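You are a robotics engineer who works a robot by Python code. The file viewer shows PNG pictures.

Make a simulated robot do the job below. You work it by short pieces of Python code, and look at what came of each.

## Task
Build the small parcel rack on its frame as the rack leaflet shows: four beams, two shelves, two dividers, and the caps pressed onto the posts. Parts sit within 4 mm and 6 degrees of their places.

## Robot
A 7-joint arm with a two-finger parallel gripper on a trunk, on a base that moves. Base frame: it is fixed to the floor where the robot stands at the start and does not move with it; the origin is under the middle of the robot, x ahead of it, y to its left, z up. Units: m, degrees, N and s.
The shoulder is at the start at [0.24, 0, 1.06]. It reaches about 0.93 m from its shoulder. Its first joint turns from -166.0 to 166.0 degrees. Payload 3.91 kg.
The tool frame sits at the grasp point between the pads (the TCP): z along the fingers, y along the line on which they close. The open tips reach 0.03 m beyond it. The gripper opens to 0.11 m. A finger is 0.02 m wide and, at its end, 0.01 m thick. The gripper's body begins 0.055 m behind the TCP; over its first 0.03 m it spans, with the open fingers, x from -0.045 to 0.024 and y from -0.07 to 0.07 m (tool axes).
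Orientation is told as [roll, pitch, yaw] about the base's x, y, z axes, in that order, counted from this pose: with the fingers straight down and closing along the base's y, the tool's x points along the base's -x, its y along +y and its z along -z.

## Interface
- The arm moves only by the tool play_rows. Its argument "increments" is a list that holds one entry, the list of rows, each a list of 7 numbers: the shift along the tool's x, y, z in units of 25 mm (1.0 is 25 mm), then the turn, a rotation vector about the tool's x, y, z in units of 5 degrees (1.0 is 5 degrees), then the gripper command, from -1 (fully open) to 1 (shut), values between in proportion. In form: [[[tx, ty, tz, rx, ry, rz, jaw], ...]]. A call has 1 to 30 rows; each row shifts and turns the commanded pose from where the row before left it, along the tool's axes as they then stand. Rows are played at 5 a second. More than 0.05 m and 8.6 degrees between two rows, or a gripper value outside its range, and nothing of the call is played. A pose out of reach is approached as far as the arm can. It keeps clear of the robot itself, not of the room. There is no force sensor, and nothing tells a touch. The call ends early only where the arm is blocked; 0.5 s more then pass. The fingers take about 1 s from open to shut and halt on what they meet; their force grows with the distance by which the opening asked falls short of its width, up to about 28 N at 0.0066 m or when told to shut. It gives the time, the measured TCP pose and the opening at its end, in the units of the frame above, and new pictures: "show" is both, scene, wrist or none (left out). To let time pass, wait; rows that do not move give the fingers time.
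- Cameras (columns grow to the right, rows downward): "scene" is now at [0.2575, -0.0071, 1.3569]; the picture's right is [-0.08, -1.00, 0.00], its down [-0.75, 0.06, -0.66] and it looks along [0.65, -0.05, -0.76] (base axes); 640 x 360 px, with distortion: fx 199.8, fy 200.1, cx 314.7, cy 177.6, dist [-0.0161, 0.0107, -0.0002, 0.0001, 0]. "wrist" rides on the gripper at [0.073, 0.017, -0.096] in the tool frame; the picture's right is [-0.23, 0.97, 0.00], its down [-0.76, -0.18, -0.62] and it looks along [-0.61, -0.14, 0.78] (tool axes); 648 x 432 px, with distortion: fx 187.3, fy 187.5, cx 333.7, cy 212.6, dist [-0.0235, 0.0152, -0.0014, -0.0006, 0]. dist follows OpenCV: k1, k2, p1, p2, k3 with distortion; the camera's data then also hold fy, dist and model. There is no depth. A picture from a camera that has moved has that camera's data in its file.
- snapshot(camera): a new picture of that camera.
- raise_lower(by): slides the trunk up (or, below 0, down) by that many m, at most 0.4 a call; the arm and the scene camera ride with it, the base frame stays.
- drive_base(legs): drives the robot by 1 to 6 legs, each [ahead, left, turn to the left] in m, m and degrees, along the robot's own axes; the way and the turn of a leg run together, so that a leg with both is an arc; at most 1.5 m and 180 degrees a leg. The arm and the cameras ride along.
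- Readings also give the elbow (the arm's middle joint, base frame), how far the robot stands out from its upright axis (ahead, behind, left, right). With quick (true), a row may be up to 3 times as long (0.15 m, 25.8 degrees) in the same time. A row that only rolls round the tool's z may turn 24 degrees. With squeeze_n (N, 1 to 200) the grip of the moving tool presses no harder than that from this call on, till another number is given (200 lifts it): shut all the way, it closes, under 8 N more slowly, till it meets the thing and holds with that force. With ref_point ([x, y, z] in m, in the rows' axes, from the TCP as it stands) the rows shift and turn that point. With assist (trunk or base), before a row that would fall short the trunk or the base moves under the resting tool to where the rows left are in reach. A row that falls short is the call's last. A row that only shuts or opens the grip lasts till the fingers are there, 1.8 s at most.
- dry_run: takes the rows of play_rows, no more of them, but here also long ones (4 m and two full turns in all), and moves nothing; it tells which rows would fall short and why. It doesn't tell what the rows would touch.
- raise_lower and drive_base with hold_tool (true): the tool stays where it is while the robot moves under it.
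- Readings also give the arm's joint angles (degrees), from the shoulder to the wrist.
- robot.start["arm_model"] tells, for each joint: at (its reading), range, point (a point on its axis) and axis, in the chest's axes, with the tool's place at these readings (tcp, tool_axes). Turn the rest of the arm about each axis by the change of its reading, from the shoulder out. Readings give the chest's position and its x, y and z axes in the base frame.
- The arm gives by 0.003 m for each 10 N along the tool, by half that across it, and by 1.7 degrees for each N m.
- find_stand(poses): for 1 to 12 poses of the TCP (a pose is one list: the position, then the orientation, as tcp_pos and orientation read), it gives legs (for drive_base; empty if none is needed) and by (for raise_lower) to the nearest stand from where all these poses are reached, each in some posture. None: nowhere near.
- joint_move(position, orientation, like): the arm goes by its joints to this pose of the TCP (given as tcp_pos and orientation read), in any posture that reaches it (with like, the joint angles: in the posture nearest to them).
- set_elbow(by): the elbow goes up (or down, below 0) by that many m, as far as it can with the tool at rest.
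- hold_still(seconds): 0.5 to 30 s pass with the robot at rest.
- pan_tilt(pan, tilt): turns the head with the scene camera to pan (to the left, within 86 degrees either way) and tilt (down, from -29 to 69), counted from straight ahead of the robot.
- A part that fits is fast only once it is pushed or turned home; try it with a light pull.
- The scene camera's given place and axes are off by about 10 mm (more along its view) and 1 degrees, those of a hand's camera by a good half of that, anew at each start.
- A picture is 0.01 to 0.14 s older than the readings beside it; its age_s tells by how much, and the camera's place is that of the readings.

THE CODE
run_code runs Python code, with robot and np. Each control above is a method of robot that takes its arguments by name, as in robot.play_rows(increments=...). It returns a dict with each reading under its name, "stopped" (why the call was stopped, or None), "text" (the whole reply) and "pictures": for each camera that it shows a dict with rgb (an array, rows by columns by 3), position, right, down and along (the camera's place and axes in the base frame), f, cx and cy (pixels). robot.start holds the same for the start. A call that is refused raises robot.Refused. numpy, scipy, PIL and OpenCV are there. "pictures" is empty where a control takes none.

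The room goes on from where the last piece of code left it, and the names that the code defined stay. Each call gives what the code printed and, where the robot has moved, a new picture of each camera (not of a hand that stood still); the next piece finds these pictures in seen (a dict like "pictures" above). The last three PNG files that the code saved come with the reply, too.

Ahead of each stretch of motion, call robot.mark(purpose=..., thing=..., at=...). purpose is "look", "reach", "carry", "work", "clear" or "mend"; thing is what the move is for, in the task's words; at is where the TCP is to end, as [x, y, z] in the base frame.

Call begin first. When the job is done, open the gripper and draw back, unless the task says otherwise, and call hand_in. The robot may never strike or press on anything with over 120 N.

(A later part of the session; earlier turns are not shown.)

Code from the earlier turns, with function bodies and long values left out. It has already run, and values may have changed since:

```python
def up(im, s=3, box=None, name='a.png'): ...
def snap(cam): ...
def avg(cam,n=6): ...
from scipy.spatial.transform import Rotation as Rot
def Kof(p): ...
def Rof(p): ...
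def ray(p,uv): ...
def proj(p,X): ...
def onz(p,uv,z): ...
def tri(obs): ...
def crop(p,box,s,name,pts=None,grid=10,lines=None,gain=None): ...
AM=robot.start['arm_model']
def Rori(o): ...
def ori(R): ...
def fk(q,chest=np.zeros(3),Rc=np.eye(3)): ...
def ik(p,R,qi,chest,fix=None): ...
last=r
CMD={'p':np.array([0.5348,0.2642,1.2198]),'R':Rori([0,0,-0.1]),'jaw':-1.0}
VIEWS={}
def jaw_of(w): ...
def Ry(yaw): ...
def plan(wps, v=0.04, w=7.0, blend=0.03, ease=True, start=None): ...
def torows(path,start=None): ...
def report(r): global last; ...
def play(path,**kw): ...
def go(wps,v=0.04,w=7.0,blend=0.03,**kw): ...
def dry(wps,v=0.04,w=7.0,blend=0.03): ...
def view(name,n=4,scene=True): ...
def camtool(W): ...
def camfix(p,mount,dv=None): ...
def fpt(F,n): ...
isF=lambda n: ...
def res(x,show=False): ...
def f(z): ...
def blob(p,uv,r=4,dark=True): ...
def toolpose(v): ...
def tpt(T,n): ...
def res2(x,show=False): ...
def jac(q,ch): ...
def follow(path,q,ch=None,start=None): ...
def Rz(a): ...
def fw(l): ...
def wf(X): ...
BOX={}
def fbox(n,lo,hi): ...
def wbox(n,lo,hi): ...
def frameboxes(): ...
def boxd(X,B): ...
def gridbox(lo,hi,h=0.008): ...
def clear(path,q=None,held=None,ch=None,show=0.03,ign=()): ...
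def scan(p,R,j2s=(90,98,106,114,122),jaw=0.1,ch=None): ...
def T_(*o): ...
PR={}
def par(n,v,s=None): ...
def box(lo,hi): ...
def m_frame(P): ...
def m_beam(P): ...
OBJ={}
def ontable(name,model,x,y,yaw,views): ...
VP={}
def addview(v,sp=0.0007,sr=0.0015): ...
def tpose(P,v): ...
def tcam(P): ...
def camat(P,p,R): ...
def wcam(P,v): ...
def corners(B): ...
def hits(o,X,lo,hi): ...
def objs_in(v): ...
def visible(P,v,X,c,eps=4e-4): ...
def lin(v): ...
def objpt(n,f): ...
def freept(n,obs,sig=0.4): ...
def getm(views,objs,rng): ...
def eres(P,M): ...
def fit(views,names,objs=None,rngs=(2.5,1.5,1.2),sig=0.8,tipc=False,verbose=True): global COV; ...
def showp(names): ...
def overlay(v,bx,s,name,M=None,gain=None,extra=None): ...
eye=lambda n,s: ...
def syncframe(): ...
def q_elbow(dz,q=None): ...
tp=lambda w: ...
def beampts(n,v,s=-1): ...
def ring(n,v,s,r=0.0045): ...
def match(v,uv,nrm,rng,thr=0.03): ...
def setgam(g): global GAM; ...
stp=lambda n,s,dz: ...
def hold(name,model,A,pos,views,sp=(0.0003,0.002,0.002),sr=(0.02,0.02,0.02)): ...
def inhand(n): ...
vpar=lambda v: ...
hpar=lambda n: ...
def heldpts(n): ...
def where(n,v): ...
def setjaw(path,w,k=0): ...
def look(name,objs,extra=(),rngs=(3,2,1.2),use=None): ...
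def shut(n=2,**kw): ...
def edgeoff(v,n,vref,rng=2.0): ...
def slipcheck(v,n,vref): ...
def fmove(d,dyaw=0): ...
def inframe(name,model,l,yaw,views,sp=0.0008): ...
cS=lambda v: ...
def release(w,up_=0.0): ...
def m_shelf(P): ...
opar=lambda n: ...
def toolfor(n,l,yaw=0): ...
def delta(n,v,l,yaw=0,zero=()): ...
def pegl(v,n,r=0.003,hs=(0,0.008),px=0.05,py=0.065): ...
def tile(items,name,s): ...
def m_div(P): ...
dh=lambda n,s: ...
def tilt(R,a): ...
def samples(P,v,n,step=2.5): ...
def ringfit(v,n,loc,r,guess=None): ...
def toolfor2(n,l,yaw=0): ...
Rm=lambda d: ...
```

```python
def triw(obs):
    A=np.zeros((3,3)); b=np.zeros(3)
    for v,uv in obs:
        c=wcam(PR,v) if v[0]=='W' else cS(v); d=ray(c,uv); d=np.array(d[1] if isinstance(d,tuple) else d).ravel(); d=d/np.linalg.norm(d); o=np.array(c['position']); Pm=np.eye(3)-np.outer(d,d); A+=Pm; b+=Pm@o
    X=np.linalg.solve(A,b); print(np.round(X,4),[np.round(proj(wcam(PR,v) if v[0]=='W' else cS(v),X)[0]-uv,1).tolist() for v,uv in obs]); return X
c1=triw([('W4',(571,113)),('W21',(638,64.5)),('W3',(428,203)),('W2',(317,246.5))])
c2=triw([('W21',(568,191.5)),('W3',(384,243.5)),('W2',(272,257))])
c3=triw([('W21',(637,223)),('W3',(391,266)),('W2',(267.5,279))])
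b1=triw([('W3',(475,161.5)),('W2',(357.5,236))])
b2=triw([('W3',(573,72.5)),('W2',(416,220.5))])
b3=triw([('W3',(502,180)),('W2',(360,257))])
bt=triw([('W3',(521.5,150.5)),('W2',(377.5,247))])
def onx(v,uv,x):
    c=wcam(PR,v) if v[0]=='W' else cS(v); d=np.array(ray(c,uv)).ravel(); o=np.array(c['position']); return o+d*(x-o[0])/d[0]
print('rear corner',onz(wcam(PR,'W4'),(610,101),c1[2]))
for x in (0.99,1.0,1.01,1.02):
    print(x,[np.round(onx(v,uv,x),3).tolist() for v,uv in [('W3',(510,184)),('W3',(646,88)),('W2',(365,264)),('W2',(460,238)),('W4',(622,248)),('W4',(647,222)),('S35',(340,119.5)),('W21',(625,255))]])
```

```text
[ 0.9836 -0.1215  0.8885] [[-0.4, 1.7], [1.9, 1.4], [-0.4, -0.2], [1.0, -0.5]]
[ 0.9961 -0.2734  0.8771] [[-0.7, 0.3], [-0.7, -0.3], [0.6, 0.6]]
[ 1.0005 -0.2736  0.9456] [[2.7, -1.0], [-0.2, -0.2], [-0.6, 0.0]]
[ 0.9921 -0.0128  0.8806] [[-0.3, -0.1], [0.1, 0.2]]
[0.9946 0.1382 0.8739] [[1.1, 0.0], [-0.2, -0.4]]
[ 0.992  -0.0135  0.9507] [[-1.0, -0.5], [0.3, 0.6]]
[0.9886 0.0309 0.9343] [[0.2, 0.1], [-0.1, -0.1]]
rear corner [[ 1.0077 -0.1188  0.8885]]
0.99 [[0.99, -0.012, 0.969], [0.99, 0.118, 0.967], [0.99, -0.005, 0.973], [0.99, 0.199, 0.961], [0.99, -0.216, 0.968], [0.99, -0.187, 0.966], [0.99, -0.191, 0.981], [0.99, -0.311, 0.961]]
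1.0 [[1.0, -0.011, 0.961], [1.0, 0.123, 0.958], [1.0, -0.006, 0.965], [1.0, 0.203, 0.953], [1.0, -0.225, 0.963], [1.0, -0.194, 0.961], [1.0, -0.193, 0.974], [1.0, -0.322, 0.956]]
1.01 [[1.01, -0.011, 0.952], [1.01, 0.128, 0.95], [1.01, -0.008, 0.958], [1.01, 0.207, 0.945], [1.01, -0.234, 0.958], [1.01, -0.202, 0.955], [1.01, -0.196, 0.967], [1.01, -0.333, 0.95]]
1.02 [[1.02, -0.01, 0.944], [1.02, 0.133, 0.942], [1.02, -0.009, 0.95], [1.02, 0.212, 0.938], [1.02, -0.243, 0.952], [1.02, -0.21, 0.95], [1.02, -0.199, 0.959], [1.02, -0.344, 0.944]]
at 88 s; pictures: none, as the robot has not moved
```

```python
del BOX['ctrl']
wbox('ctrl',[0.984,-0.277,0.873],[1.1,-0.120,0.952]); wbox('box2',[0.989,-0.014,0.873],[1.1,0.141,0.952]); wbox('btn2',[0.982,0.02,0.922],[1.0,0.042,0.946])
wbox('rail',[1.012,-0.6,0.87],[1.1,0.5,0.952]); wbox('pigeon',[0.995,-0.6,0.948],[1.2,0.5,1.14])
fbox('divL',[-0.04,0.062,0.87],[0.04,0.069,0.934]); fbox('divLf',[-0.06,0.052,0.869],[0.06,0.079,0.877])
def obox(n,name,lo,hi):
    p,R=OBJ[name]['pose'](PR,None); lo=np.array(lo);hi=np.array(hi); BOX[n]=(p+R@((lo+hi)/2),(hi-lo)/2,R)
obox('beamD','D',[-.009,-.136,0],[.009,.136,.0205])
Dp,DR=OBJ['D']['pose'](PR,None)
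GD=Dp+DR@np.array([-0.02,0.02,0]); GD[2]=0.8117; RD=Ry(-82); print(GD)
scan(GD,RD,j2s=(90,94,98,102,106),jaw=jaw_of(0.072),ch=np.array([0.2446,0,1.1475]))
```

```text
[ 0.9286 -0.0741  0.8117]
1 rows; q end [  45.   90. -110.   78.  -86.   70.  -65.] elbow [ 0.6241 -0.2292  1.1354] limit margins [119.  34.  37.  69.  78.  45. 107.]
    [('fing', 'beamD', 7, 0), ('body', 'ctrl', 8, 0), ('elbow', 'postFR', 10, 0), ('fore', 'postFR', 14, 0), ('fore', 'pigeon', 16, 0), ('wrist', 'pigeon', 21, 0), ('body', 'rail', 22, 0), ('body', 'pigeon', 22, 0), ('fore', 'postBR', 22, 0), ('upper', 'postFR', 25, 0), ('cam', 'btn2', 26, 0), ('wrist', 'ctrl', 27, 0), ('body', 'box2', 28, 0), ('cam', 'box2', 28, 0), ('fing', 'rail', 28, 0), ('cam', 'pigeon', 31, 0), ('wrist', 'rail', 38, 0), ('wrist', 'box2', 40, 0), ('fing', 'ctrl', 41, 0), ('fing', 'box2', 42, 0)]
1 rows; q end [  43.   94. -116.   78.  -80.   66.  -66.] elbow [ 0.63   -0.2219  1.1575] limit margins [121.  30.  31.  69.  84.  49. 106.]
    [('fing', 'beamD', 7, 0), ('body', 'ctrl', 8, 0), ('fore', 'pigeon', 16, 0), ('wrist', 'pigeon', 21, 0), ('body', 'rail', 22, 0), ('body', 'pigeon', 22, 0), ('cam', 'btn2', 26, 0), ('wrist', 'ctrl', 27, 0), ('body', 'box2', 28, 0), ('cam', 'box2', 28, 0), ('fing', 'rail', 28, 0), ('cam', 'pigeon', 31, 0), ('fore', 'postBR', 31, 0), ('elbow', 'postFR', 31, 0), ('fore', 'postFR', 33, 0), ('wrist', 'rail', 38, 0), ('wrist', 'box2', 40, 0), ('fing', 'ctrl', 41, 0), ('fing', 'box2', 42, 0)]
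1 rows; q end [  41.   98. -121.   78.  -74.   62.  -67.] elbow [ 0.6363 -0.2115  1.1795] limit margins [123.  26.  26.  69.  90.  53. 105.]
    [('fing', 'beamD', 7, 0), ('body', 'ctrl', 8, 0), ('fore', 'pigeon', 16, 0), ('wrist', 'pigeon', 21, 0), ('body', 'rail', 22, 0), ('body', 'pigeon', 22, 0), ('cam', 'btn2', 26, 0), ('wrist', 'ctrl', 27, 0), ('body', 'box2', 28, 0), ('cam', 'box2', 28, 0), ('fing', 'rail', 28, 0), ('cam', 'pigeon', 31, 0), ('wrist', 'rail', 38, 0), ('fore', 'ledge', 39, 0), ('wrist', 'box2', 40, 0), ('fing', 'ctrl', 41, 0), ('fing', 'box2', 42, 0), ('fore', 'postBR', 42, 0)]
1 rows; q end [  38.  102. -128.   78.  -67.   57.  -69.] elbow [ 0.6429 -0.1973  1.2012] limit margins [126.  22.  19.  69.  97.  58. 103.]
    [('fing', 'beamD', 7, 0), ('body', 'ctrl', 8, 0), ('fore', 'pigeon', 16, 0), ('wrist', 'pigeon', 21, 0), ('body', 'rail', 22, 0), ('body', 'pigeon', 22, 0), ('cam', 'btn2', 26, 0), ('wrist', 'ctrl', 27, 0), ('body', 'box2', 28, 0), ('cam', 'box2', 28, 0), ('fing', 'rail', 28, 0), ('cam', 'pigeon', 31, 0), ('fore', 'ledge', 33, 0), ('wrist', 'rail', 38, 0), ('wrist', 'box2', 40, 0), ('fing', 'ctrl', 41, 0), ('fing', 'box2', 42, 0)]
1 rows; q end [  34.  106. -135.   78.  -59.   52.  -72.] elbow [ 0.6501 -0.1783  1.2227] limit margins [130.  18.  12.  69. 105.  63. 100.]
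    [('fing', 'beamD', 7, 0), ('body', 'ctrl', 8, 0), ('fore', 'pigeon', 16, 0), ('wrist', 'pigeon', 21, 0), ('body', 'rail', 22, 0), ('body', 'pigeon', 22, 0), ('cam', 'btn2', 26, 0), ('fore', 'ledge', 26, 0), ('wrist', 'ctrl', 27, 0), ('body', 'box2', 28, 0), ('cam', 'box2', 28, 0), ('fing', 'rail', 28, 0), ('cam', 'pigeon', 31, 0), ('wrist', 'rail', 38, 0), ('wrist', 'box2', 40, 0), ('fing', 'ctrl', 41, 0), ('fing', 'box2', 42, 0)]
at 88 s; pictures: none, as the robot has not moved
```

```python
CH=np.array([0.2446,0,1.146])
st=dict(p=CMD['p']+[0,0,0.0065],R=CMD['R'],jaw=jaw_of(0.03))
l0=wf(st['p']); print(l0)
wpsA=[(st['p']+[0,0,0.052],None),(fw([0.015,0.012,1.02]),tilt(Ry(-25),-9)),(fw([0.04,0.005,1.01]),Ry(-72),jaw_of(0.06)),(fw([0.115,0.012,0.955]),RD,jaw_of(0.072)),(np.array([0.895,-0.078,0.868]),RD)]
pathA=plan(wpsA,v=[0.025,0.035,0.035,0.035,0.03],w=7.5,blend=[0.015,0.02,0.03,0.03],start=st)
qs=follow(pathA,last['joint angles'],CH); print(np.array([np.r_[k,q[1],fk(q,CH)[2][3],p] for k,(q,(p,_,_)) in enumerate(zip(qs,pathA))]))
qe=clear(pathA,show=0.03)
```

```text
[0.0066 0.0656 0.9274]
[[ 0.     90.6161  0.5043 -0.3245  1.1486  0.7467 -0.0185  0.9411]
 [ 1.     92.2592  0.5037 -0.3244  1.1613  0.7467 -0.0185  0.9659]
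 [ 2.     93.5498  0.4993 -0.3259  1.1714  0.747  -0.0276  0.986 ]
 [ 3.     94.5245  0.4923 -0.3285  1.1789  0.7476 -0.0467  1.0005]
 [ 4.     95.4245  0.4881 -0.3296  1.1855  0.7487 -0.0634  1.0126]
 [ 5.     95.7683  0.4894 -0.3288  1.1877  0.7513 -0.07    1.0158]
 [ 6.     95.9167  0.4913 -0.3278  1.1886  0.7543 -0.0737  1.0165]
 [ 7.     95.9648  0.4939 -0.3266  1.1887  0.758  -0.0765  1.0158]
 [ 8.     95.9068  0.4973 -0.3252  1.188   0.7626 -0.0786  1.014 ]
 [ 9.     95.7498  0.5011 -0.3235  1.1867  0.768  -0.0802  1.0112]
 [10.     95.4907  0.5052 -0.3217  1.1846  0.7743 -0.0814  1.0075]
 [11.     94.9439  0.5133 -0.3181  1.1804  0.7872 -0.083   0.999 ]
 [12.     93.6886  0.5319 -0.3084  1.1709  0.8153 -0.084   0.9786]
 [13.     92.1691  0.5497 -0.2976  1.1599  0.8419 -0.0844  0.9564]
 [14.     90.3881  0.5626 -0.2886  1.1474  0.8601 -0.0831  0.9319]
 [15.     88.4603  0.5732 -0.28    1.1341  0.8744 -0.081   0.9058]
 [16.     86.4925  0.5837 -0.2702  1.1206  0.8886 -0.0789  0.8797]
 [17.     85.594   0.5884 -0.2653  1.1146  0.895  -0.078   0.868 ]]
18 rows; q end [ 53.  86. -96.  90. -94.  84. -61.] elbow [ 0.5884 -0.2653  1.1146] limit margins [92. 28. 51. 12. 56. 21. 65.]
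    [('fore', 'ledge', -17, 14), ('wrist', 'ledge', -12, 14), ('fore', 'leaf', -1, 14), ('fore', 'postFR', 0, 17), ('wrist', 'leaf', 4, 14), ('elbow', 'postFR', 9, 17), ('cam', 'upbrFL', 11, 0), ('fing', 'divL', 11, 0), ('fing', 'beamLB', 16, 15), ('body', 'postFL', 17, 0), ('body', 'upbrFL', 18, 0), ('fing', 'ribL', 21, 14), ('cam', 'upbrBL', 22, 14), ('fing', 'shelfL', 23, 15), ('fore', 'postBR', 24, 17), ('upper', 'postFR', 24, 17), ('cam', 'postBL', 27, 12), ('body', 'braceL', 27, 0), ('body', 'ctrl', 28, 17), ('body', 'upbrBL', 29, 0)]
at 88 s; pictures: none, as the robot has not moved
```

```python
def lean(R,a): return Rot.from_euler('y',-a,degrees=True).as_matrix()@R
wpsA=[(st['p']+[0,0,0.052],None),(fw([0.02,0.005,1.0]),lean(Ry(-20),18)),(fw([0.06,0.005,0.98]),lean(Ry(-70),20)),(fw([0.125,0.015,0.925]),lean(RD,20)),(np.array([0.895,-0.077,0.862]),lean(RD,8),jaw_of(0.072))]
pathA=plan(wpsA,v=[0.025,0.035,0.035,0.035,0.025],w=7.5,blend=[0.015,0.02,0.03,0.03],start=st)
for dz in (0,0.07):
    q0=q_elbow(dz); qs=follow(pathA,q0,CH); print(np.array([np.r_[k,q[1],fk(q,CH)[2][3],p] for k,(q,(p,_,_)) in enumerate(zip(qs,pathA))])[::2])
    qe=clear(pathA,q0,show=0.03)
```

```text
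[[ 0.     45.4871  0.501  -0.2787  0.9767  0.7467 -0.0185  0.941 ]
 [ 2.     47.922   0.5093 -0.2842  0.9946  0.7481 -0.0337  0.9845]
 [ 4.     45.8489  0.4867 -0.2911  0.9852  0.7569 -0.0765  0.9961]
 [ 6.     43.6214  0.4889 -0.2832  0.9733  0.7673 -0.0819  0.9925]
 [ 8.     41.2537  0.4939 -0.2725  0.9609  0.7808 -0.0836  0.9854]
 [10.     38.7398  0.4991 -0.2601  0.9479  0.7954 -0.0845  0.976 ]
 [12.     36.3302  0.5126 -0.2407  0.9347  0.8451 -0.0835  0.935 ]
 [14.     37.0427  0.535  -0.2264  0.938   0.8769 -0.08    0.8927]
 [16.     38.2864  0.5545 -0.2146  0.9443  0.895  -0.077   0.862 ]]
17 rows; q end [ 112.   38. -107.  112. -185.   76. -119.] elbow [ 0.5545 -0.2146  0.9443] limit margins [ 34.  76.  28.  -4. -23.  31.   5.]
    [('fore', 'upbrFR', -41, 15), ('fore', 'postFR', -23, 16), ('fore', 'braceR', -5, 15), ('elbow', 'postFR', 8, 16), ('cam', 'upbrBL', 10, 13), ('cam', 'upbrFL', 11, 0), ('fing', 'divL', 11, 0), ('elbow', 'upbrFR', 12, 16), ('body', 'postFL', 17, 0), ('body', 'upbrFL', 18, 0), ('upper', 'postFR', 23, 16), ('fing', 'beamLB', 24, 15), ('fore', 'ledge', 25, 15), ('fing', 'ribL', 26, 11), ('upper', 'upbrFR', 27, 16), ('cam', 'postBL', 27, 12), ('body', 'braceL', 27, 0), ('body', 'upbrBL', 29, 0), ('fing', 'shelfL', 30, 14), ('elbow', 'braceR', 30, 16)]
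[[ 0.     58.3182  0.501  -0.2787  0.9767  0.7467 -0.0185  0.941 ]
 [ 2.     60.7531  0.5093 -0.2842  0.9946  0.7481 -0.0337  0.9845]
 [ 4.     58.68    0.4867 -0.2911  0.9852  0.7569 -0.0765  0.9961]
 [ 6.     56.4525  0.4889 -0.2832  0.9733  0.7673 -0.0819  0.9925]
 [ 8.     54.0848  0.4939 -0.2725  0.9609  0.7808 -0.0836  0.9854]
 [10.     51.5709  0.4991 -0.2601  0.9479  0.7954 -0.0845  0.976 ]
 [12.     49.1613  0.5126 -0.2407  0.9347  0.8451 -0.0835  0.935 ]
 [14.     49.8738  0.535  -0.2264  0.938   0.8769 -0.08    0.8927]
 [16.     51.1175  0.5545 -0.2146  0.9443  0.895  -0.077   0.862 ]]
17 rows; q end [ 122.   51. -112.  112. -178.   63. -129.] elbow [ 0.5545 -0.2146  0.9443] limit margins [ 24.  63.  22.  -4. -16.  43.  -5.]
    [('fore', 'upbrFR', -41, 15), ('fore', 'postFR', -23, 16), ('fore', 'braceR', -5, 15), ('elbow', 'postFR', 8, 16), ('cam', 'upbrBL', 10, 13), ('cam', 'upbrFL', 11, 0), ('fing', 'divL', 11, 0), ('elbow', 'upbrFR', 12, 16), ('body', 'postFL', 17, 0), ('body', 'upbrFL', 18, 0), ('upper', 'postFR', 23, 16), ('fing', 'beamLB', 24, 15), ('fore', 'ledge', 25, 15), ('fing', 'ribL', 26, 11), ('upper', 'upbrFR', 27, 16), ('cam', 'postBL', 27, 12), ('body', 'braceL', 27, 0), ('body', 'upbrBL', 29, 0), ('fing', 'shelfL', 30, 14), ('elbow', 'braceR', 30, 16)]
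at 88 s; pictures: none, as the robot has not moved
```

```python
import types
def gl(f,seen_=None):
    out=set(); 
    def rec(c):
        out.update(c.co_names)
        for k in c.co_consts:
            if isinstance(k,types.CodeType): rec(k)
    rec(f.__code__); return out
used=set()
for n,f in list(globals().items()):
    if isinstance(f,types.FunctionType) and f.__globals__ is globals(): used|={x for x in gl(f) if x in globals() and not isinstance(globals()[x],(types.FunctionType,types.ModuleType))}
print(sorted(used)); print(robot.start['arm_model'])
```

```text
['AM', 'AP', 'AX', 'BITS', 'BOX', 'CH', 'CMD', 'CMDOFF', 'COV', 'EDG', 'FR_', 'GAM', 'HB', 'HC', 'KEEP', 'LOG', 'MINSEP', 'MS', 'OB', 'OBJ', 'P0', 'PR', 'PS', 'PTS', 'R0', 'RC', 'RNG', 'Rot', 'Slerp', 'TC', 'TCAM', 'TOB', 'VIEWS', 'VP', 'cW', 'free', 'last', 'q0', 'robot', 'tipuv', 'vn', 'x']
{'at': [8.81, 105.57, -52.31, 119.01, -55.68, 112.64, -57.38], 'range': [[-164.0, 164.0], [-66.0, 124.0], [-147.0, 147.0], [2.0, 147.0], [-164.0, 164.0], [-115.0, 115.0], [-172.0, 172.0]], 'point': [[0.1, 0.0, 0.1], [0.1, 0.0, 0.0], [0.2028, -0.0159, 0.029], [0.4412, -0.0246, 0.1174], [0.4126, 0.0742, 0.1801], [0.2908, 0.2645, 0.2744], [0.2908, 0.2645, 0.2044]], 'axis': [[0.0, 0.0, -1.0], [-0.1531, -0.9882, 0.0], [0.9519, -0.1475, 0.2685], [-0.3035, -0.5717, 0.7622], [-0.4975, 0.7774, 0.3849], [-0.8423, -0.539, -0.0001], [0.0001, 0.0001, -1.0]], 'slides': [False, False, False, False, False, False, False], 'tcp': [0.2908, 0.2645, 0.0694], 'tool_axes': [[-1.0, 0.0, -0.0001], [0.0, 1.0, 0.0001], [0.0001, 0.0001, -1.0]]}
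at 88 s; pictures: none, as the robot has not moved
```

```python
q0=np.array(AM['at'],float)
print(fk(np.array(last['joint angles']),np.array(last['chest position']))[0],last['tcp_pos'])
for dz in (0,0.08):
    qq=q_elbow(dz); qs=follow(pathA,qq,CH); print(np.array([np.r_[k,q[1],fk(q,CH)[2][3],p] for k,(q,(p,_,_)) in enumerate(zip(qs,pathA))])[::2])
    qe=clear(pathA,qq,show=0.03)
```

```text
[ 0.7468 -0.0184  0.9271] [0.747, -0.0194, 0.9282]
[[ 0.     90.6102  0.5043 -0.3245  1.1485  0.7467 -0.0185  0.941 ]
 [ 2.     92.7118  0.4886 -0.3312  1.1661  0.7481 -0.0337  0.9845]
 [ 4.     90.7763  0.4529 -0.3449  1.1555  0.7569 -0.0765  0.9961]
 [ 6.     89.283   0.455  -0.3444  1.146   0.7673 -0.0819  0.9925]
 [ 8.     87.5448  0.4626 -0.3417  1.1347  0.7808 -0.0836  0.9854]
 [10.     85.5172  0.4715 -0.3378  1.1216  0.7954 -0.0845  0.976 ]
 [12.     81.7071  0.5039 -0.3208  1.0955  0.8451 -0.0835  0.935 ]
 [14.     79.8557  0.5394 -0.2981  1.0825  0.8769 -0.08    0.8927]
 [16.     78.6951  0.5654 -0.2773  1.0745  0.895  -0.077   0.862 ]]
17 rows; q end [  57.   79.  -92.   96. -106.   83.  -59.] elbow [ 0.5654 -0.2773  1.0745] limit margins [86. 31. 55. 12. 53. 30. 65.]
    [('fore', 'postFR', -34, 16), ('cam', 'upbrBL', 10, 13), ('cam', 'upbrFL', 11, 0), ('elbow', 'postFR', 11, 16), ('fing', 'divL', 11, 0), ('body', 'postFL', 17, 0), ('body', 'upbrFL', 18, 0), ('fing', 'beamLB', 24, 15), ('fore', 'postBR', 24, 16), ('fore', 'ledge', 25, 15), ('upper', 'postFR', 26, 16), ('fing', 'ribL', 26, 11), ('cam', 'postBL', 27, 12), ('body', 'braceL', 27, 0), ('fore', 'upbrFR', 27, 16), ('body', 'upbrBL', 29, 0), ('fing', 'shelfL', 30, 14)]
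[[  0.     104.0772   0.5071  -0.3123   1.2289   0.7467  -0.0185   0.941 ]
 [  2.     106.4829   0.4816  -0.3189   1.2477   0.7481  -0.0337   0.9845]
 [  4.     104.8428   0.4443  -0.335    1.239    0.7569  -0.0765   0.9961]
 [  6.     103.8394   0.4472  -0.3359   1.2325   0.7673  -0.0819   0.9925]
 [  8.     102.5658   0.4561  -0.3351   1.224    0.7808  -0.0836   0.9854]
 [ 10.     100.9675   0.467   -0.3336   1.2134   0.7954  -0.0845   0.976 ]
 [ 12.      96.4865   0.5076  -0.3208   1.1825   0.8451  -0.0835   0.935 ]
 [ 14.      93.1278   0.5479  -0.2989   1.1593   0.8769  -0.08     0.8927]
 [ 16.      90.5818   0.5758  -0.2781   1.1422   0.895   -0.077    0.862 ]]
17 rows; q end [  56.   91. -102.   96.  -96.   72.  -56.] elbow [ 0.5758 -0.2781  1.1422] limit margins [85. 18. 45. 12. 60. 43. 67.]
    [('cam', 'upbrBL', 10, 13), ('cam', 'upbrFL', 11, 0), ('fing', 'divL', 11, 0), ('fore', 'postFR', 13, 16), ('body', 'postFL', 17, 0), ('body', 'upbrFL', 18, 0), ('fing', 'beamLB', 24, 15), ('fore', 'ledge', 25, 15), ('fing', 'ribL', 26, 11), ('cam', 'postBL', 27, 12), ('body', 'braceL', 27, 0), ('body', 'upbrBL', 29, 0), ('fing', 'shelfL', 30, 14)]
at 88 s; pictures: none, as the robot has not moved
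```

```python
robot.mark(purpose='clear',thing='lower divider',at=(st['p']+[0,0,0.05]).round(4).tolist())
release(0.03,up_=0.0065)
pathA=plan([(CMD['p']+[0,0,0.052],None),(fw([0.02,0.0,1.0]),lean(Ry(-22),18)),(fw([0.06,-0.006,0.98]),lean(Ry(-78),20))],v=[0.025,0.035,0.035],w=7.5,blend=[0.015,0.02])
qe=clear(pathA,show=0.03)
view('39')
play(pathA[:2]); 
robot.mark(purpose='reach',thing='upper rear beam',at=GD.round(4).tolist())
play(pathA[2:])
view('40'); addview('W40')
crop(VIEWS['S40'],(230,120,420,260),6,'a.png',grid=0)
```

```text
t 88.4 tcp [0.7494, -0.0177, 0.9276] [0.1, -18.2, -6.9] grip 0.0303 err mm [2.7 0.8 0.2] deg [ 0.22 -0.11 -0.13] stopped None
   q [69.2, 90.3, -92.9, 135.0, -109.3, 82.5, -105.8] elbow [0.5034, -0.3253, 1.1367] chest [0.245, -0.0005, 1.1373]
13 rows; q end [  77.   85.  -83.  126. -105.   85.  -54.] elbow [ 0.4605 -0.3415  1.1188] limit margins [85. 31. 55. 12. 55. 30. 65.]
    [('cam', 'upbrFL', 11, 0), ('fing', 'divL', 11, 0), ('body', 'postFL', 17, 0), ('body', 'upbrFL', 18, 0), ('body', 'braceL', 27, 0), ('body', 'upbrBL', 29, 0)]
t 89.2 tcp [0.7492, -0.0173, 0.9666] [0.1, -18.2, -6.9] grip 0.0303 err mm [2.5 1.2 1.6] deg [ 0.22 -0.11 -0.13] stopped None
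   q [69.1, 93.2, -87.0, 134.8, -103.0, 84.5, -106.6] elbow [0.5029, -0.3234, 1.1574] chest [0.245, -0.0005, 1.1374]
t 91.9 tcp [0.7925, -0.0953, 0.9816] [19.6, -4.1, -78.6] grip 0.0303 err mm [1.7 0.8 1.6] deg [-0.02 -0.01  0.1 ] stopped None
   q [76.4, 86.9, -82.8, 125.8, -103.4, 84.7, -53.2] elbow [0.4609, -0.3404, 1.1235] chest [0.2441, -0.0005, 1.1395]
at 92 s; pictures: scene, wrist, a.png
```

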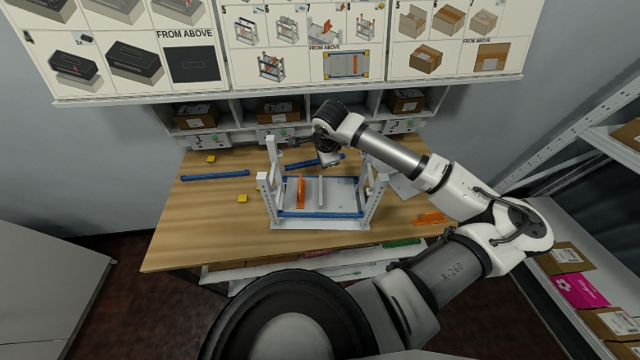

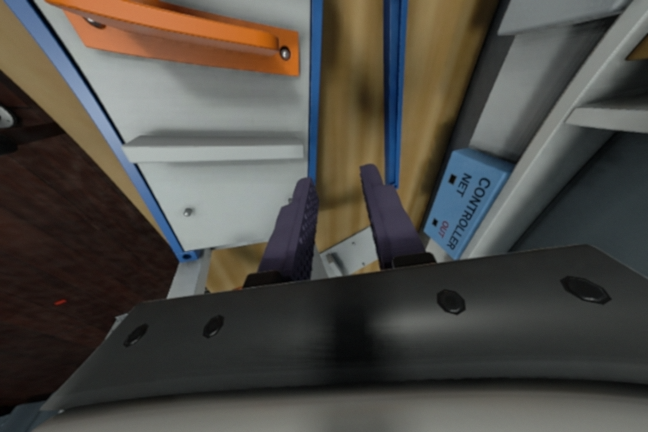

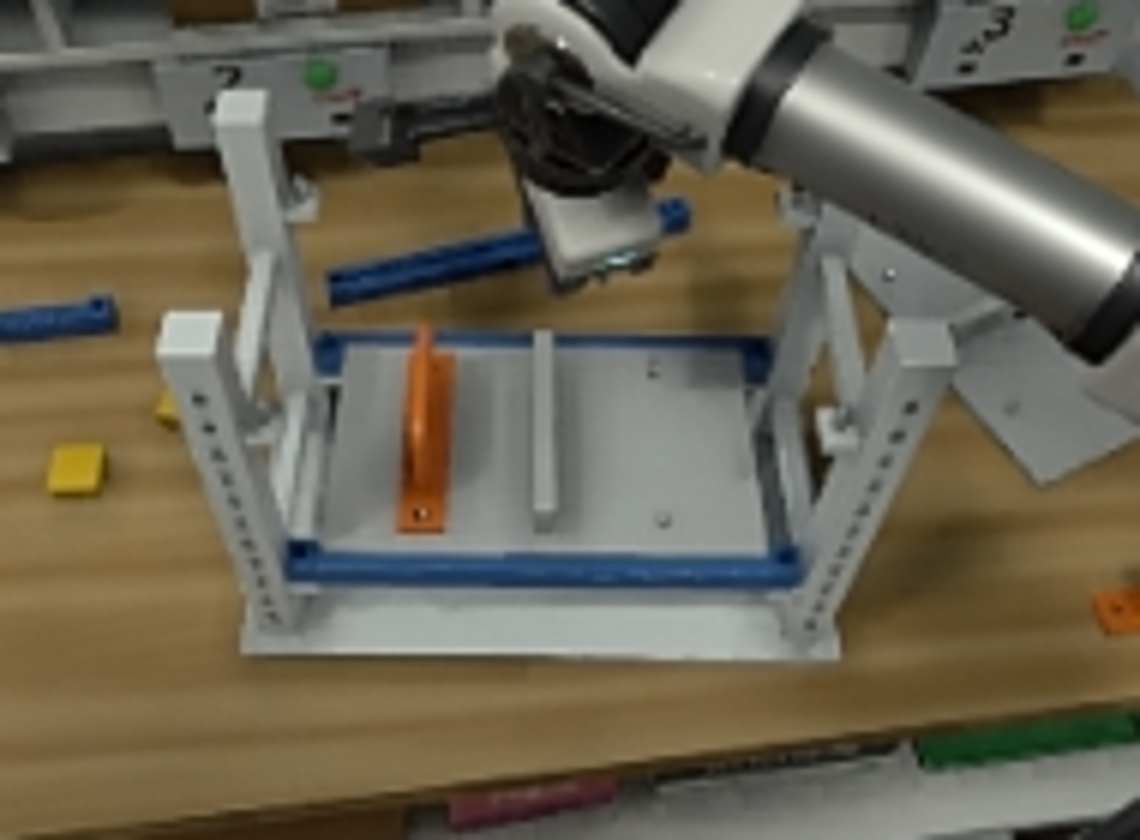

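```python
CH=np.array([0.2446,0,1.1395])
inframe('LV',m_div,[0.0004,0.0655,0.8697],179.8,['W40'])
for n in ('LS','LB','LF','D'): OBJ[n]['views'].append('W40')
M=fit(['W40'],vpar('W40'),objs=['frame','LS','LB','LF'],rngs=(3,2,1.2)); showp(vpar('W40'))
M=fit(['W40'],hpar('LV')[:3]+['LVyaw']+opar('D'),objs=['LV','D']); showp(hpar('LV')[:3]+['LVyaw']+opar('D'))
overlay('W40',(0,0,420,290),3,'a.png',M)
crop(VIEWS['W40'],(400,0,648,270),4,'b.png',grid=20)
```

```text
W40/frame n96 rms0.22; W40/LB n65 rms0.09; W40/LF n202 rms0.54; W40/LS n216 rms0.38;
pts []
W40dx=-0.52(0.17) W40rx=-0.04(0.06) W40dy=1.35(0.13) W40ry=0.11(0.07) W40dz=-0.45(0.16) W40rz=0.07(0.03)
W40/D n255 rms0.16; W40/LV n404 rms0.53;
pts []
LVx=1.08(0.12) LVy=65.74(0.03) LVz=871.78(0.26) LVyaw=180.15(0.05) Dx=951.00(3.54) Dy=-91.09(19.68) Dyaw=10.21(0.08)
at 92 s; pictures: a.png, b.png
```

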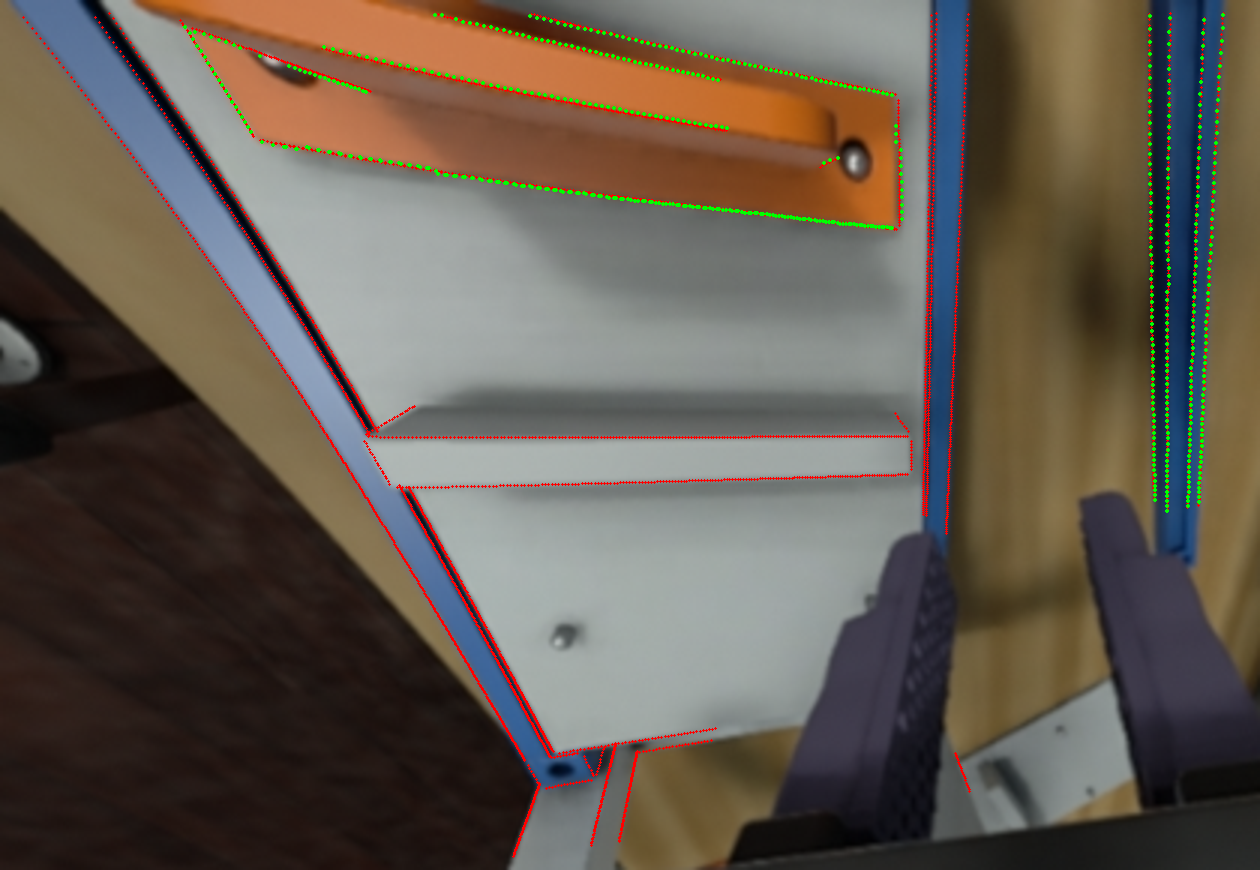

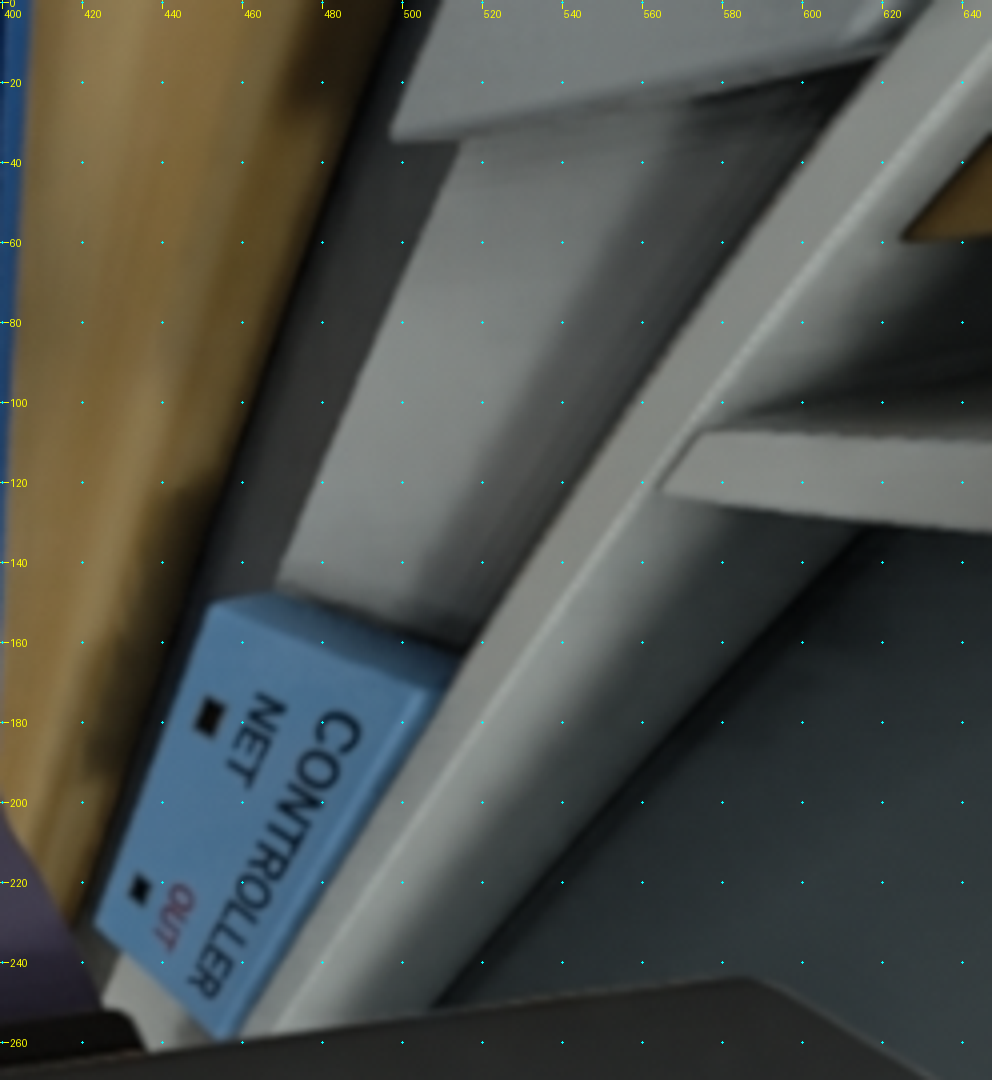

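```python
c1=triw([('W4',(571,113)),('W21',(638,64.5)),('W3',(428,203)),('W2',(317,246.5)),('W40',(451.5,150.5))])
c2=triw([('W21',(568,191.5)),('W3',(384,243.5)),('W2',(272,257)),('W40',(423,231))])
b1=triw([('W3',(475,161.5)),('W2',(357.5,236)),('W40',(497,34.5))])
w1=triw([('W40',(565,122)),('S35',(309,123.5))])
w1=triw([('W40',(565,122)),('W2',(339.5,275))])
for xx in (0.99,1.0,1.01): print(xx,[np.round(onx('W40',uv,xx),3).tolist() for uv in [(565,122),(575,107),(540,127),(505,172),(469,146)]])
PR['Dx'],PR['Dy']=0.9514,-0.0903
pathB=plan([(fw([0.125,0.0,0.925]),lean(RD,20)),(np.array([0.90,-0.080,0.858]),lean(RD,7),jaw_of(0.072))],v=[0.035,0.025],w=7.5,blend=0.03)
for dz in (0.11,0.14,0.17):
    qq=q_elbow(dz); print(np.round(qq),fk(qq,CH)[2][3]); qe=clear(pathB,qq,show=0.035)
```

```text
[ 0.9915 -0.1244  0.8801] [[-0.8, 0.7], [-0.4, 1.3], [-0.5, 0.1], [1.4, -0.7], [0.9, 1.7]]
[ 0.9972 -0.2742  0.8761] [[-0.6, 0.1], [-0.6, -0.3], [0.6, 0.6], [-0.2, 0.2]]
[ 0.995  -0.0128  0.877 ] [[-0.5, -0.1], [0.3, -0.1], [0.7, 0.3]]
[ 1.0067 -0.0737  0.9594] [[1.1, -0.9], [0.2, 0.1]]
[ 1.0543 -0.0843  0.9409] [[-0.3, 1.9], [0.6, -0.4]]
0.99 [[0.99, -0.071, 0.966], [0.99, -0.061, 0.965], [0.99, -0.077, 0.953], [0.99, -0.122, 0.948], [0.99, -0.11, 0.9]]
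1.0 [[1.0, -0.073, 0.962], [1.0, -0.063, 0.961], [1.0, -0.079, 0.949], [1.0, -0.126, 0.943], [1.0, -0.113, 0.893]]
1.01 [[1.01, -0.075, 0.958], [1.01, -0.064, 0.957], [1.01, -0.081, 0.944], [1.01, -0.13, 0.939], [1.01, -0.117, 0.886]]
[ 77. 106. -92. 126. -95.  66. -50.] [ 0.4559 -0.3307  1.2345]
7 rows; q end [  54.   94. -105.   94.  -92.   69.  -57.] elbow [ 0.5827 -0.2719  1.154 ] limit margins [ 88.  20.  42.  23.  64.  46. 115.]
    [('cam', 'upbrBL', 20, 4), ('fore', 'postFR', 22, 6), ('fore', 'ledge', 25, 5), ('fing', 'beamLB', 25, 4), ('fing', 'ribL', 27, 1), ('body', 'ctrl', 30, 6), ('wrist', 'ledge', 30, 5), ('fing', 'beamD', 31, 6), ('fore', 'postBR', 32, 6), ('fing', 'shelfL', 32, 4)]
[ 77. 111. -95. 126. -92.  61. -50.] [ 0.4557 -0.3207  1.2645]
7 rows; q end [  53.   97. -108.   94.  -89.   66.  -57.] elbow [ 0.5864 -0.2668  1.1738] limit margins [ 89.  15.  39.  23.  66.  49. 115.]
    [('cam', 'upbrBL', 20, 4), ('fore', 'ledge', 25, 5), ('fing', 'beamLB', 25, 4), ('fing', 'ribL', 27, 1), ('body', 'ctrl', 30, 6), ('wrist', 'ledge', 30, 5), ('fing', 'beamD', 31, 6), ('fing', 'shelfL', 32, 4), ('fore', 'postFR', 35, 6)]
[ 76. 116. -98. 126. -89.  55. -50.] [ 0.4564 -0.3071  1.2945]
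7 rows; q end [  52.  101. -112.   94.  -85.   62.  -58.] elbow [ 0.5902 -0.26    1.193 ] limit margins [ 90.   9.  35.  23.  69.  53. 114.]
    [('cam', 'upbrBL', 20, 4), ('fore', 'ledge', 25, 5), ('fing', 'beamLB', 25, 4), ('fing', 'ribL', 27, 1), ('body', 'ctrl', 30, 6), ('wrist', 'ledge', 30, 5), ('fing', 'beamD', 31, 6), ('fing', 'shelfL', 32, 4)]
at 92 s; pictures: none, as the robot has not moved
```

```python
report(robot.set_elbow(by=0.17))
CH=np.array(last['chest position'])
qe=clear(pathB,show=0.035)
assert last['elbow'][2]>1.26
play(setjaw(pathB,0.072,k=4))
M=look('41',['D'],extra=opar('D'),use=['D'])
overlay('W41',(250,0,648,290),3,'a.png',M)
crop(VIEWS['S41'],(250,80,480,260),5,'b.png',grid=0)
```

```text
t 93.4 tcp [0.7921, -0.0956, 0.9812] [19.6, -4.1, -78.6] grip 0.0303 err mm [1.3 0.5 1.2] deg [-0.02 -0.01  0.1 ] stopped None
   q [76.3, 115.4, -97.9, 125.9, -89.8, 56.1, -49.6] elbow [0.4543, -0.3115, 1.2897] chest [0.2438, 0.0007, 1.1412]
7 rows; q end [  52.  100. -112.   94.  -86.   63.  -58.] elbow [ 0.5893 -0.2603  1.1907] limit margins [ 90.  10.  35.  24.  68.  52. 114.]
    [('cam', 'upbrBL', 20, 4), ('fore', 'ledge', 25, 5), ('fing', 'beamLB', 25, 4), ('fing', 'ribL', 27, 1), ('body', 'ctrl', 30, 6), ('wrist', 'ledge', 30, 5), ('fing', 'beamD', 31, 6), ('fing', 'shelfL', 32, 4)]
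t 95.2 tcp [0.9009, -0.0783, 0.8599] [6.9, -1.1, -82.0] grip 0.0724 err mm [0.9 1.7 1.9] deg [-0.13  0.01  0.06] stopped None
   q [52.1, 97.4, -110.0, 93.6, -88.4, 64.4, -57.3] elbow [0.5945, -0.2621, 1.185] chest [0.2448, -0.0005, 1.1489]
W41/D n348 rms0.23;
pts []
W41dx=0.03(0.70) W41rx=0.01(0.08) W41dy=0.00(0.70) W41ry=0.05(0.08) W41dz=-0.23(0.44) W41rz=0.00(0.09) Dx=952.08(3.58) Dy=-92.26(19.68) Dyaw=10.12(0.10)
tool in frame mm [167.1  24.1 859.2] ori [  6.84  -1.09 -81.92] minus cmd [0.9 0.6 1.2]
at 95 s; pictures: scene, wrist, a.png, b.png
```

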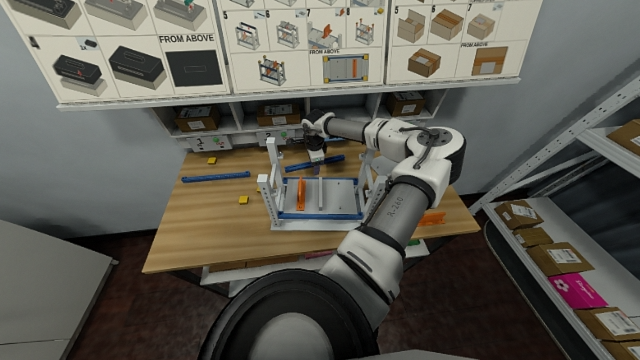

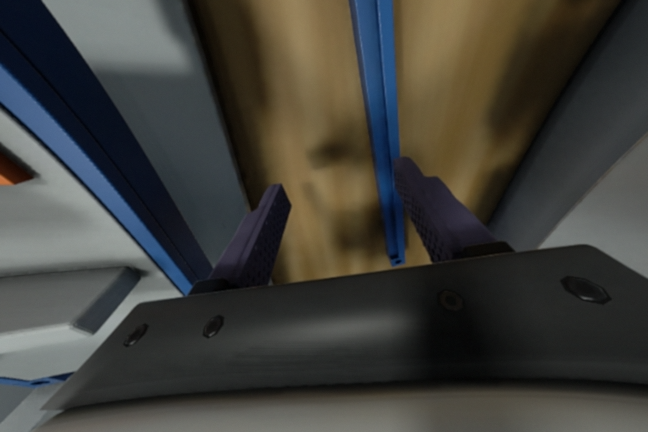

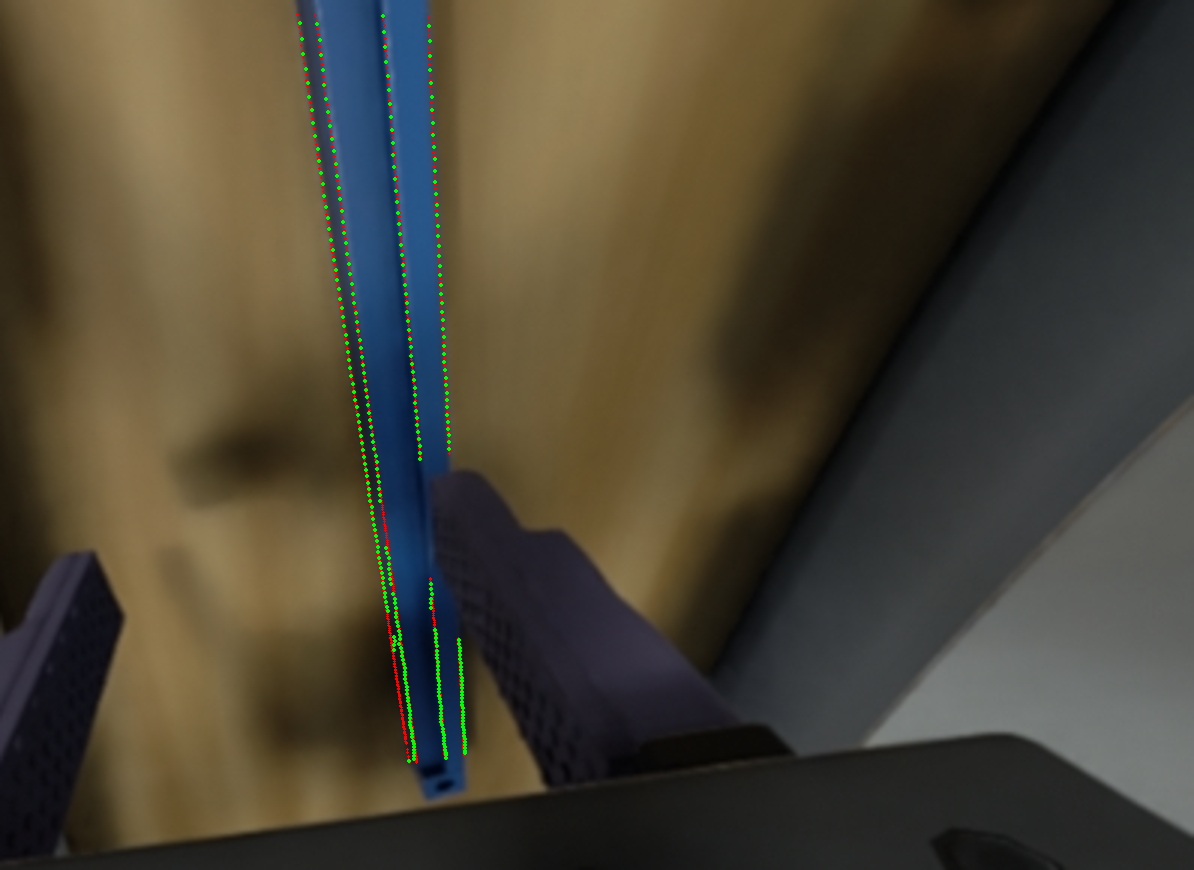

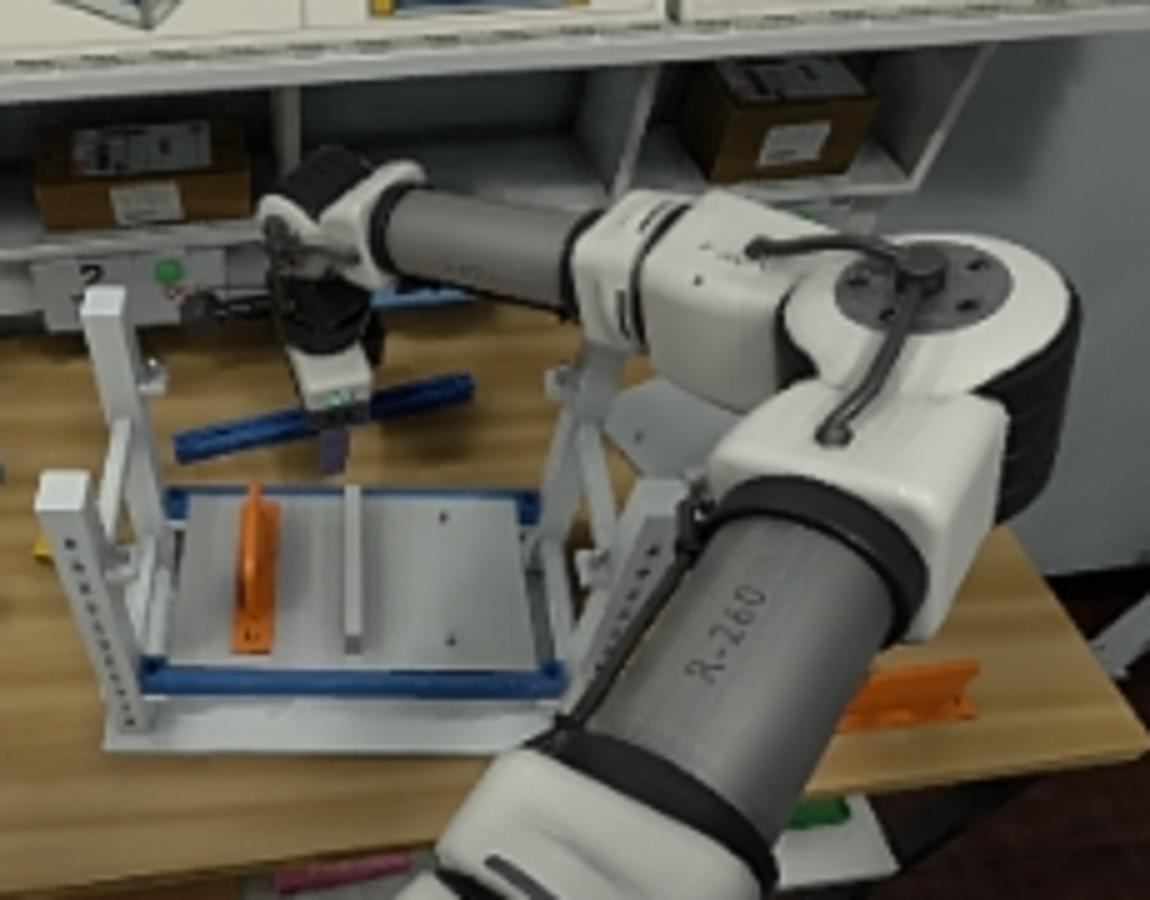

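```python
CH=np.array(last['chest position'])
PR['Dx'],PR['Dy']=0.9517,-0.0903
wbox('ctrl',[0.989,-0.277,0.873],[1.1,-0.122,0.952]); wbox('box2',[0.991,-0.014,0.873],[1.1,0.141,0.952]); wbox('pigeon',[1.003,-0.6,0.945],[1.2,0.5,1.14])
Dp,DR=OBJ['D']['pose'](PR,None)
GD=Dp+DR@np.array([-0.02,0.018,0]); GD[2]=0.8117; RD=Ry(-81); print(GD)
off=np.array([0.001,0.0,0.0003])
path=plan([(GD+[0,0,0.028]-off,RD),(GD-off,RD)],v=[0.018,0.011],blend=0.008); clear(path,show=0.03)
play(path)
M=look('42',['D'],extra=[],use=['D']); p,R=tpose(PR,'W42'); print('beam in tool',R.T@(Dp-p))
overlay('W42',(250,0,648,290),3,'a.png',M)
```

```text
[ 0.9288 -0.0761  0.8117]
6 rows; q end [  44.   91. -112.   78.  -84.   69.  -66.] elbow [ 0.6254 -0.2286  1.1433] limit margins [113.  28.  35.  56.  77.  45. 106.]
    [('fing', 'beamD', 6, 3), ('body', 'ctrl', 10, 2), ('body', 'pigeon', 13, 2), ('elbow', 'postFR', 17, 5), ('fore', 'postFR', 20, 5), ('body', 'rail', 22, 3), ('fore', 'postBR', 24, 5), ('fore', 'pigeon', 25, 3), ('fore', 'ledge', 25, 1), ('cam', 'btn2', 29, 3), ('fing', 'rail', 29, 3)]
t 96.7 tcp [0.929, -0.0761, 0.812] [-0.1, 0.0, -80.9] grip 0.0724 err mm [ 1.2 -0.   0.6] deg [-0.02  0.1   0.1 ] stopped None
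   q [43.9, 91.2, -111.8, 77.8, -83.8, 69.0, -66.6] elbow [0.6233, -0.2279, 1.1423] chest [0.2448, -0.0005, 1.1488]
W42/D n233 rms0.29;
pts []
W42dx=0.07(0.14) W42rx=0.03(0.08) W42dy=0.01(0.69) W42ry=-0.01(0.09) W42dz=-0.33(0.44) W42rz=0.05(0.04)
tool in frame mm [194.4  31.  811.8] ori [ -0.09   0.08 -80.9 ] minus cmd [0.9 0.2 0.4]
beam in tool [-0.0179  0.0205  0.0307]
at 97 s; pictures: scene, wrist, a.png
```

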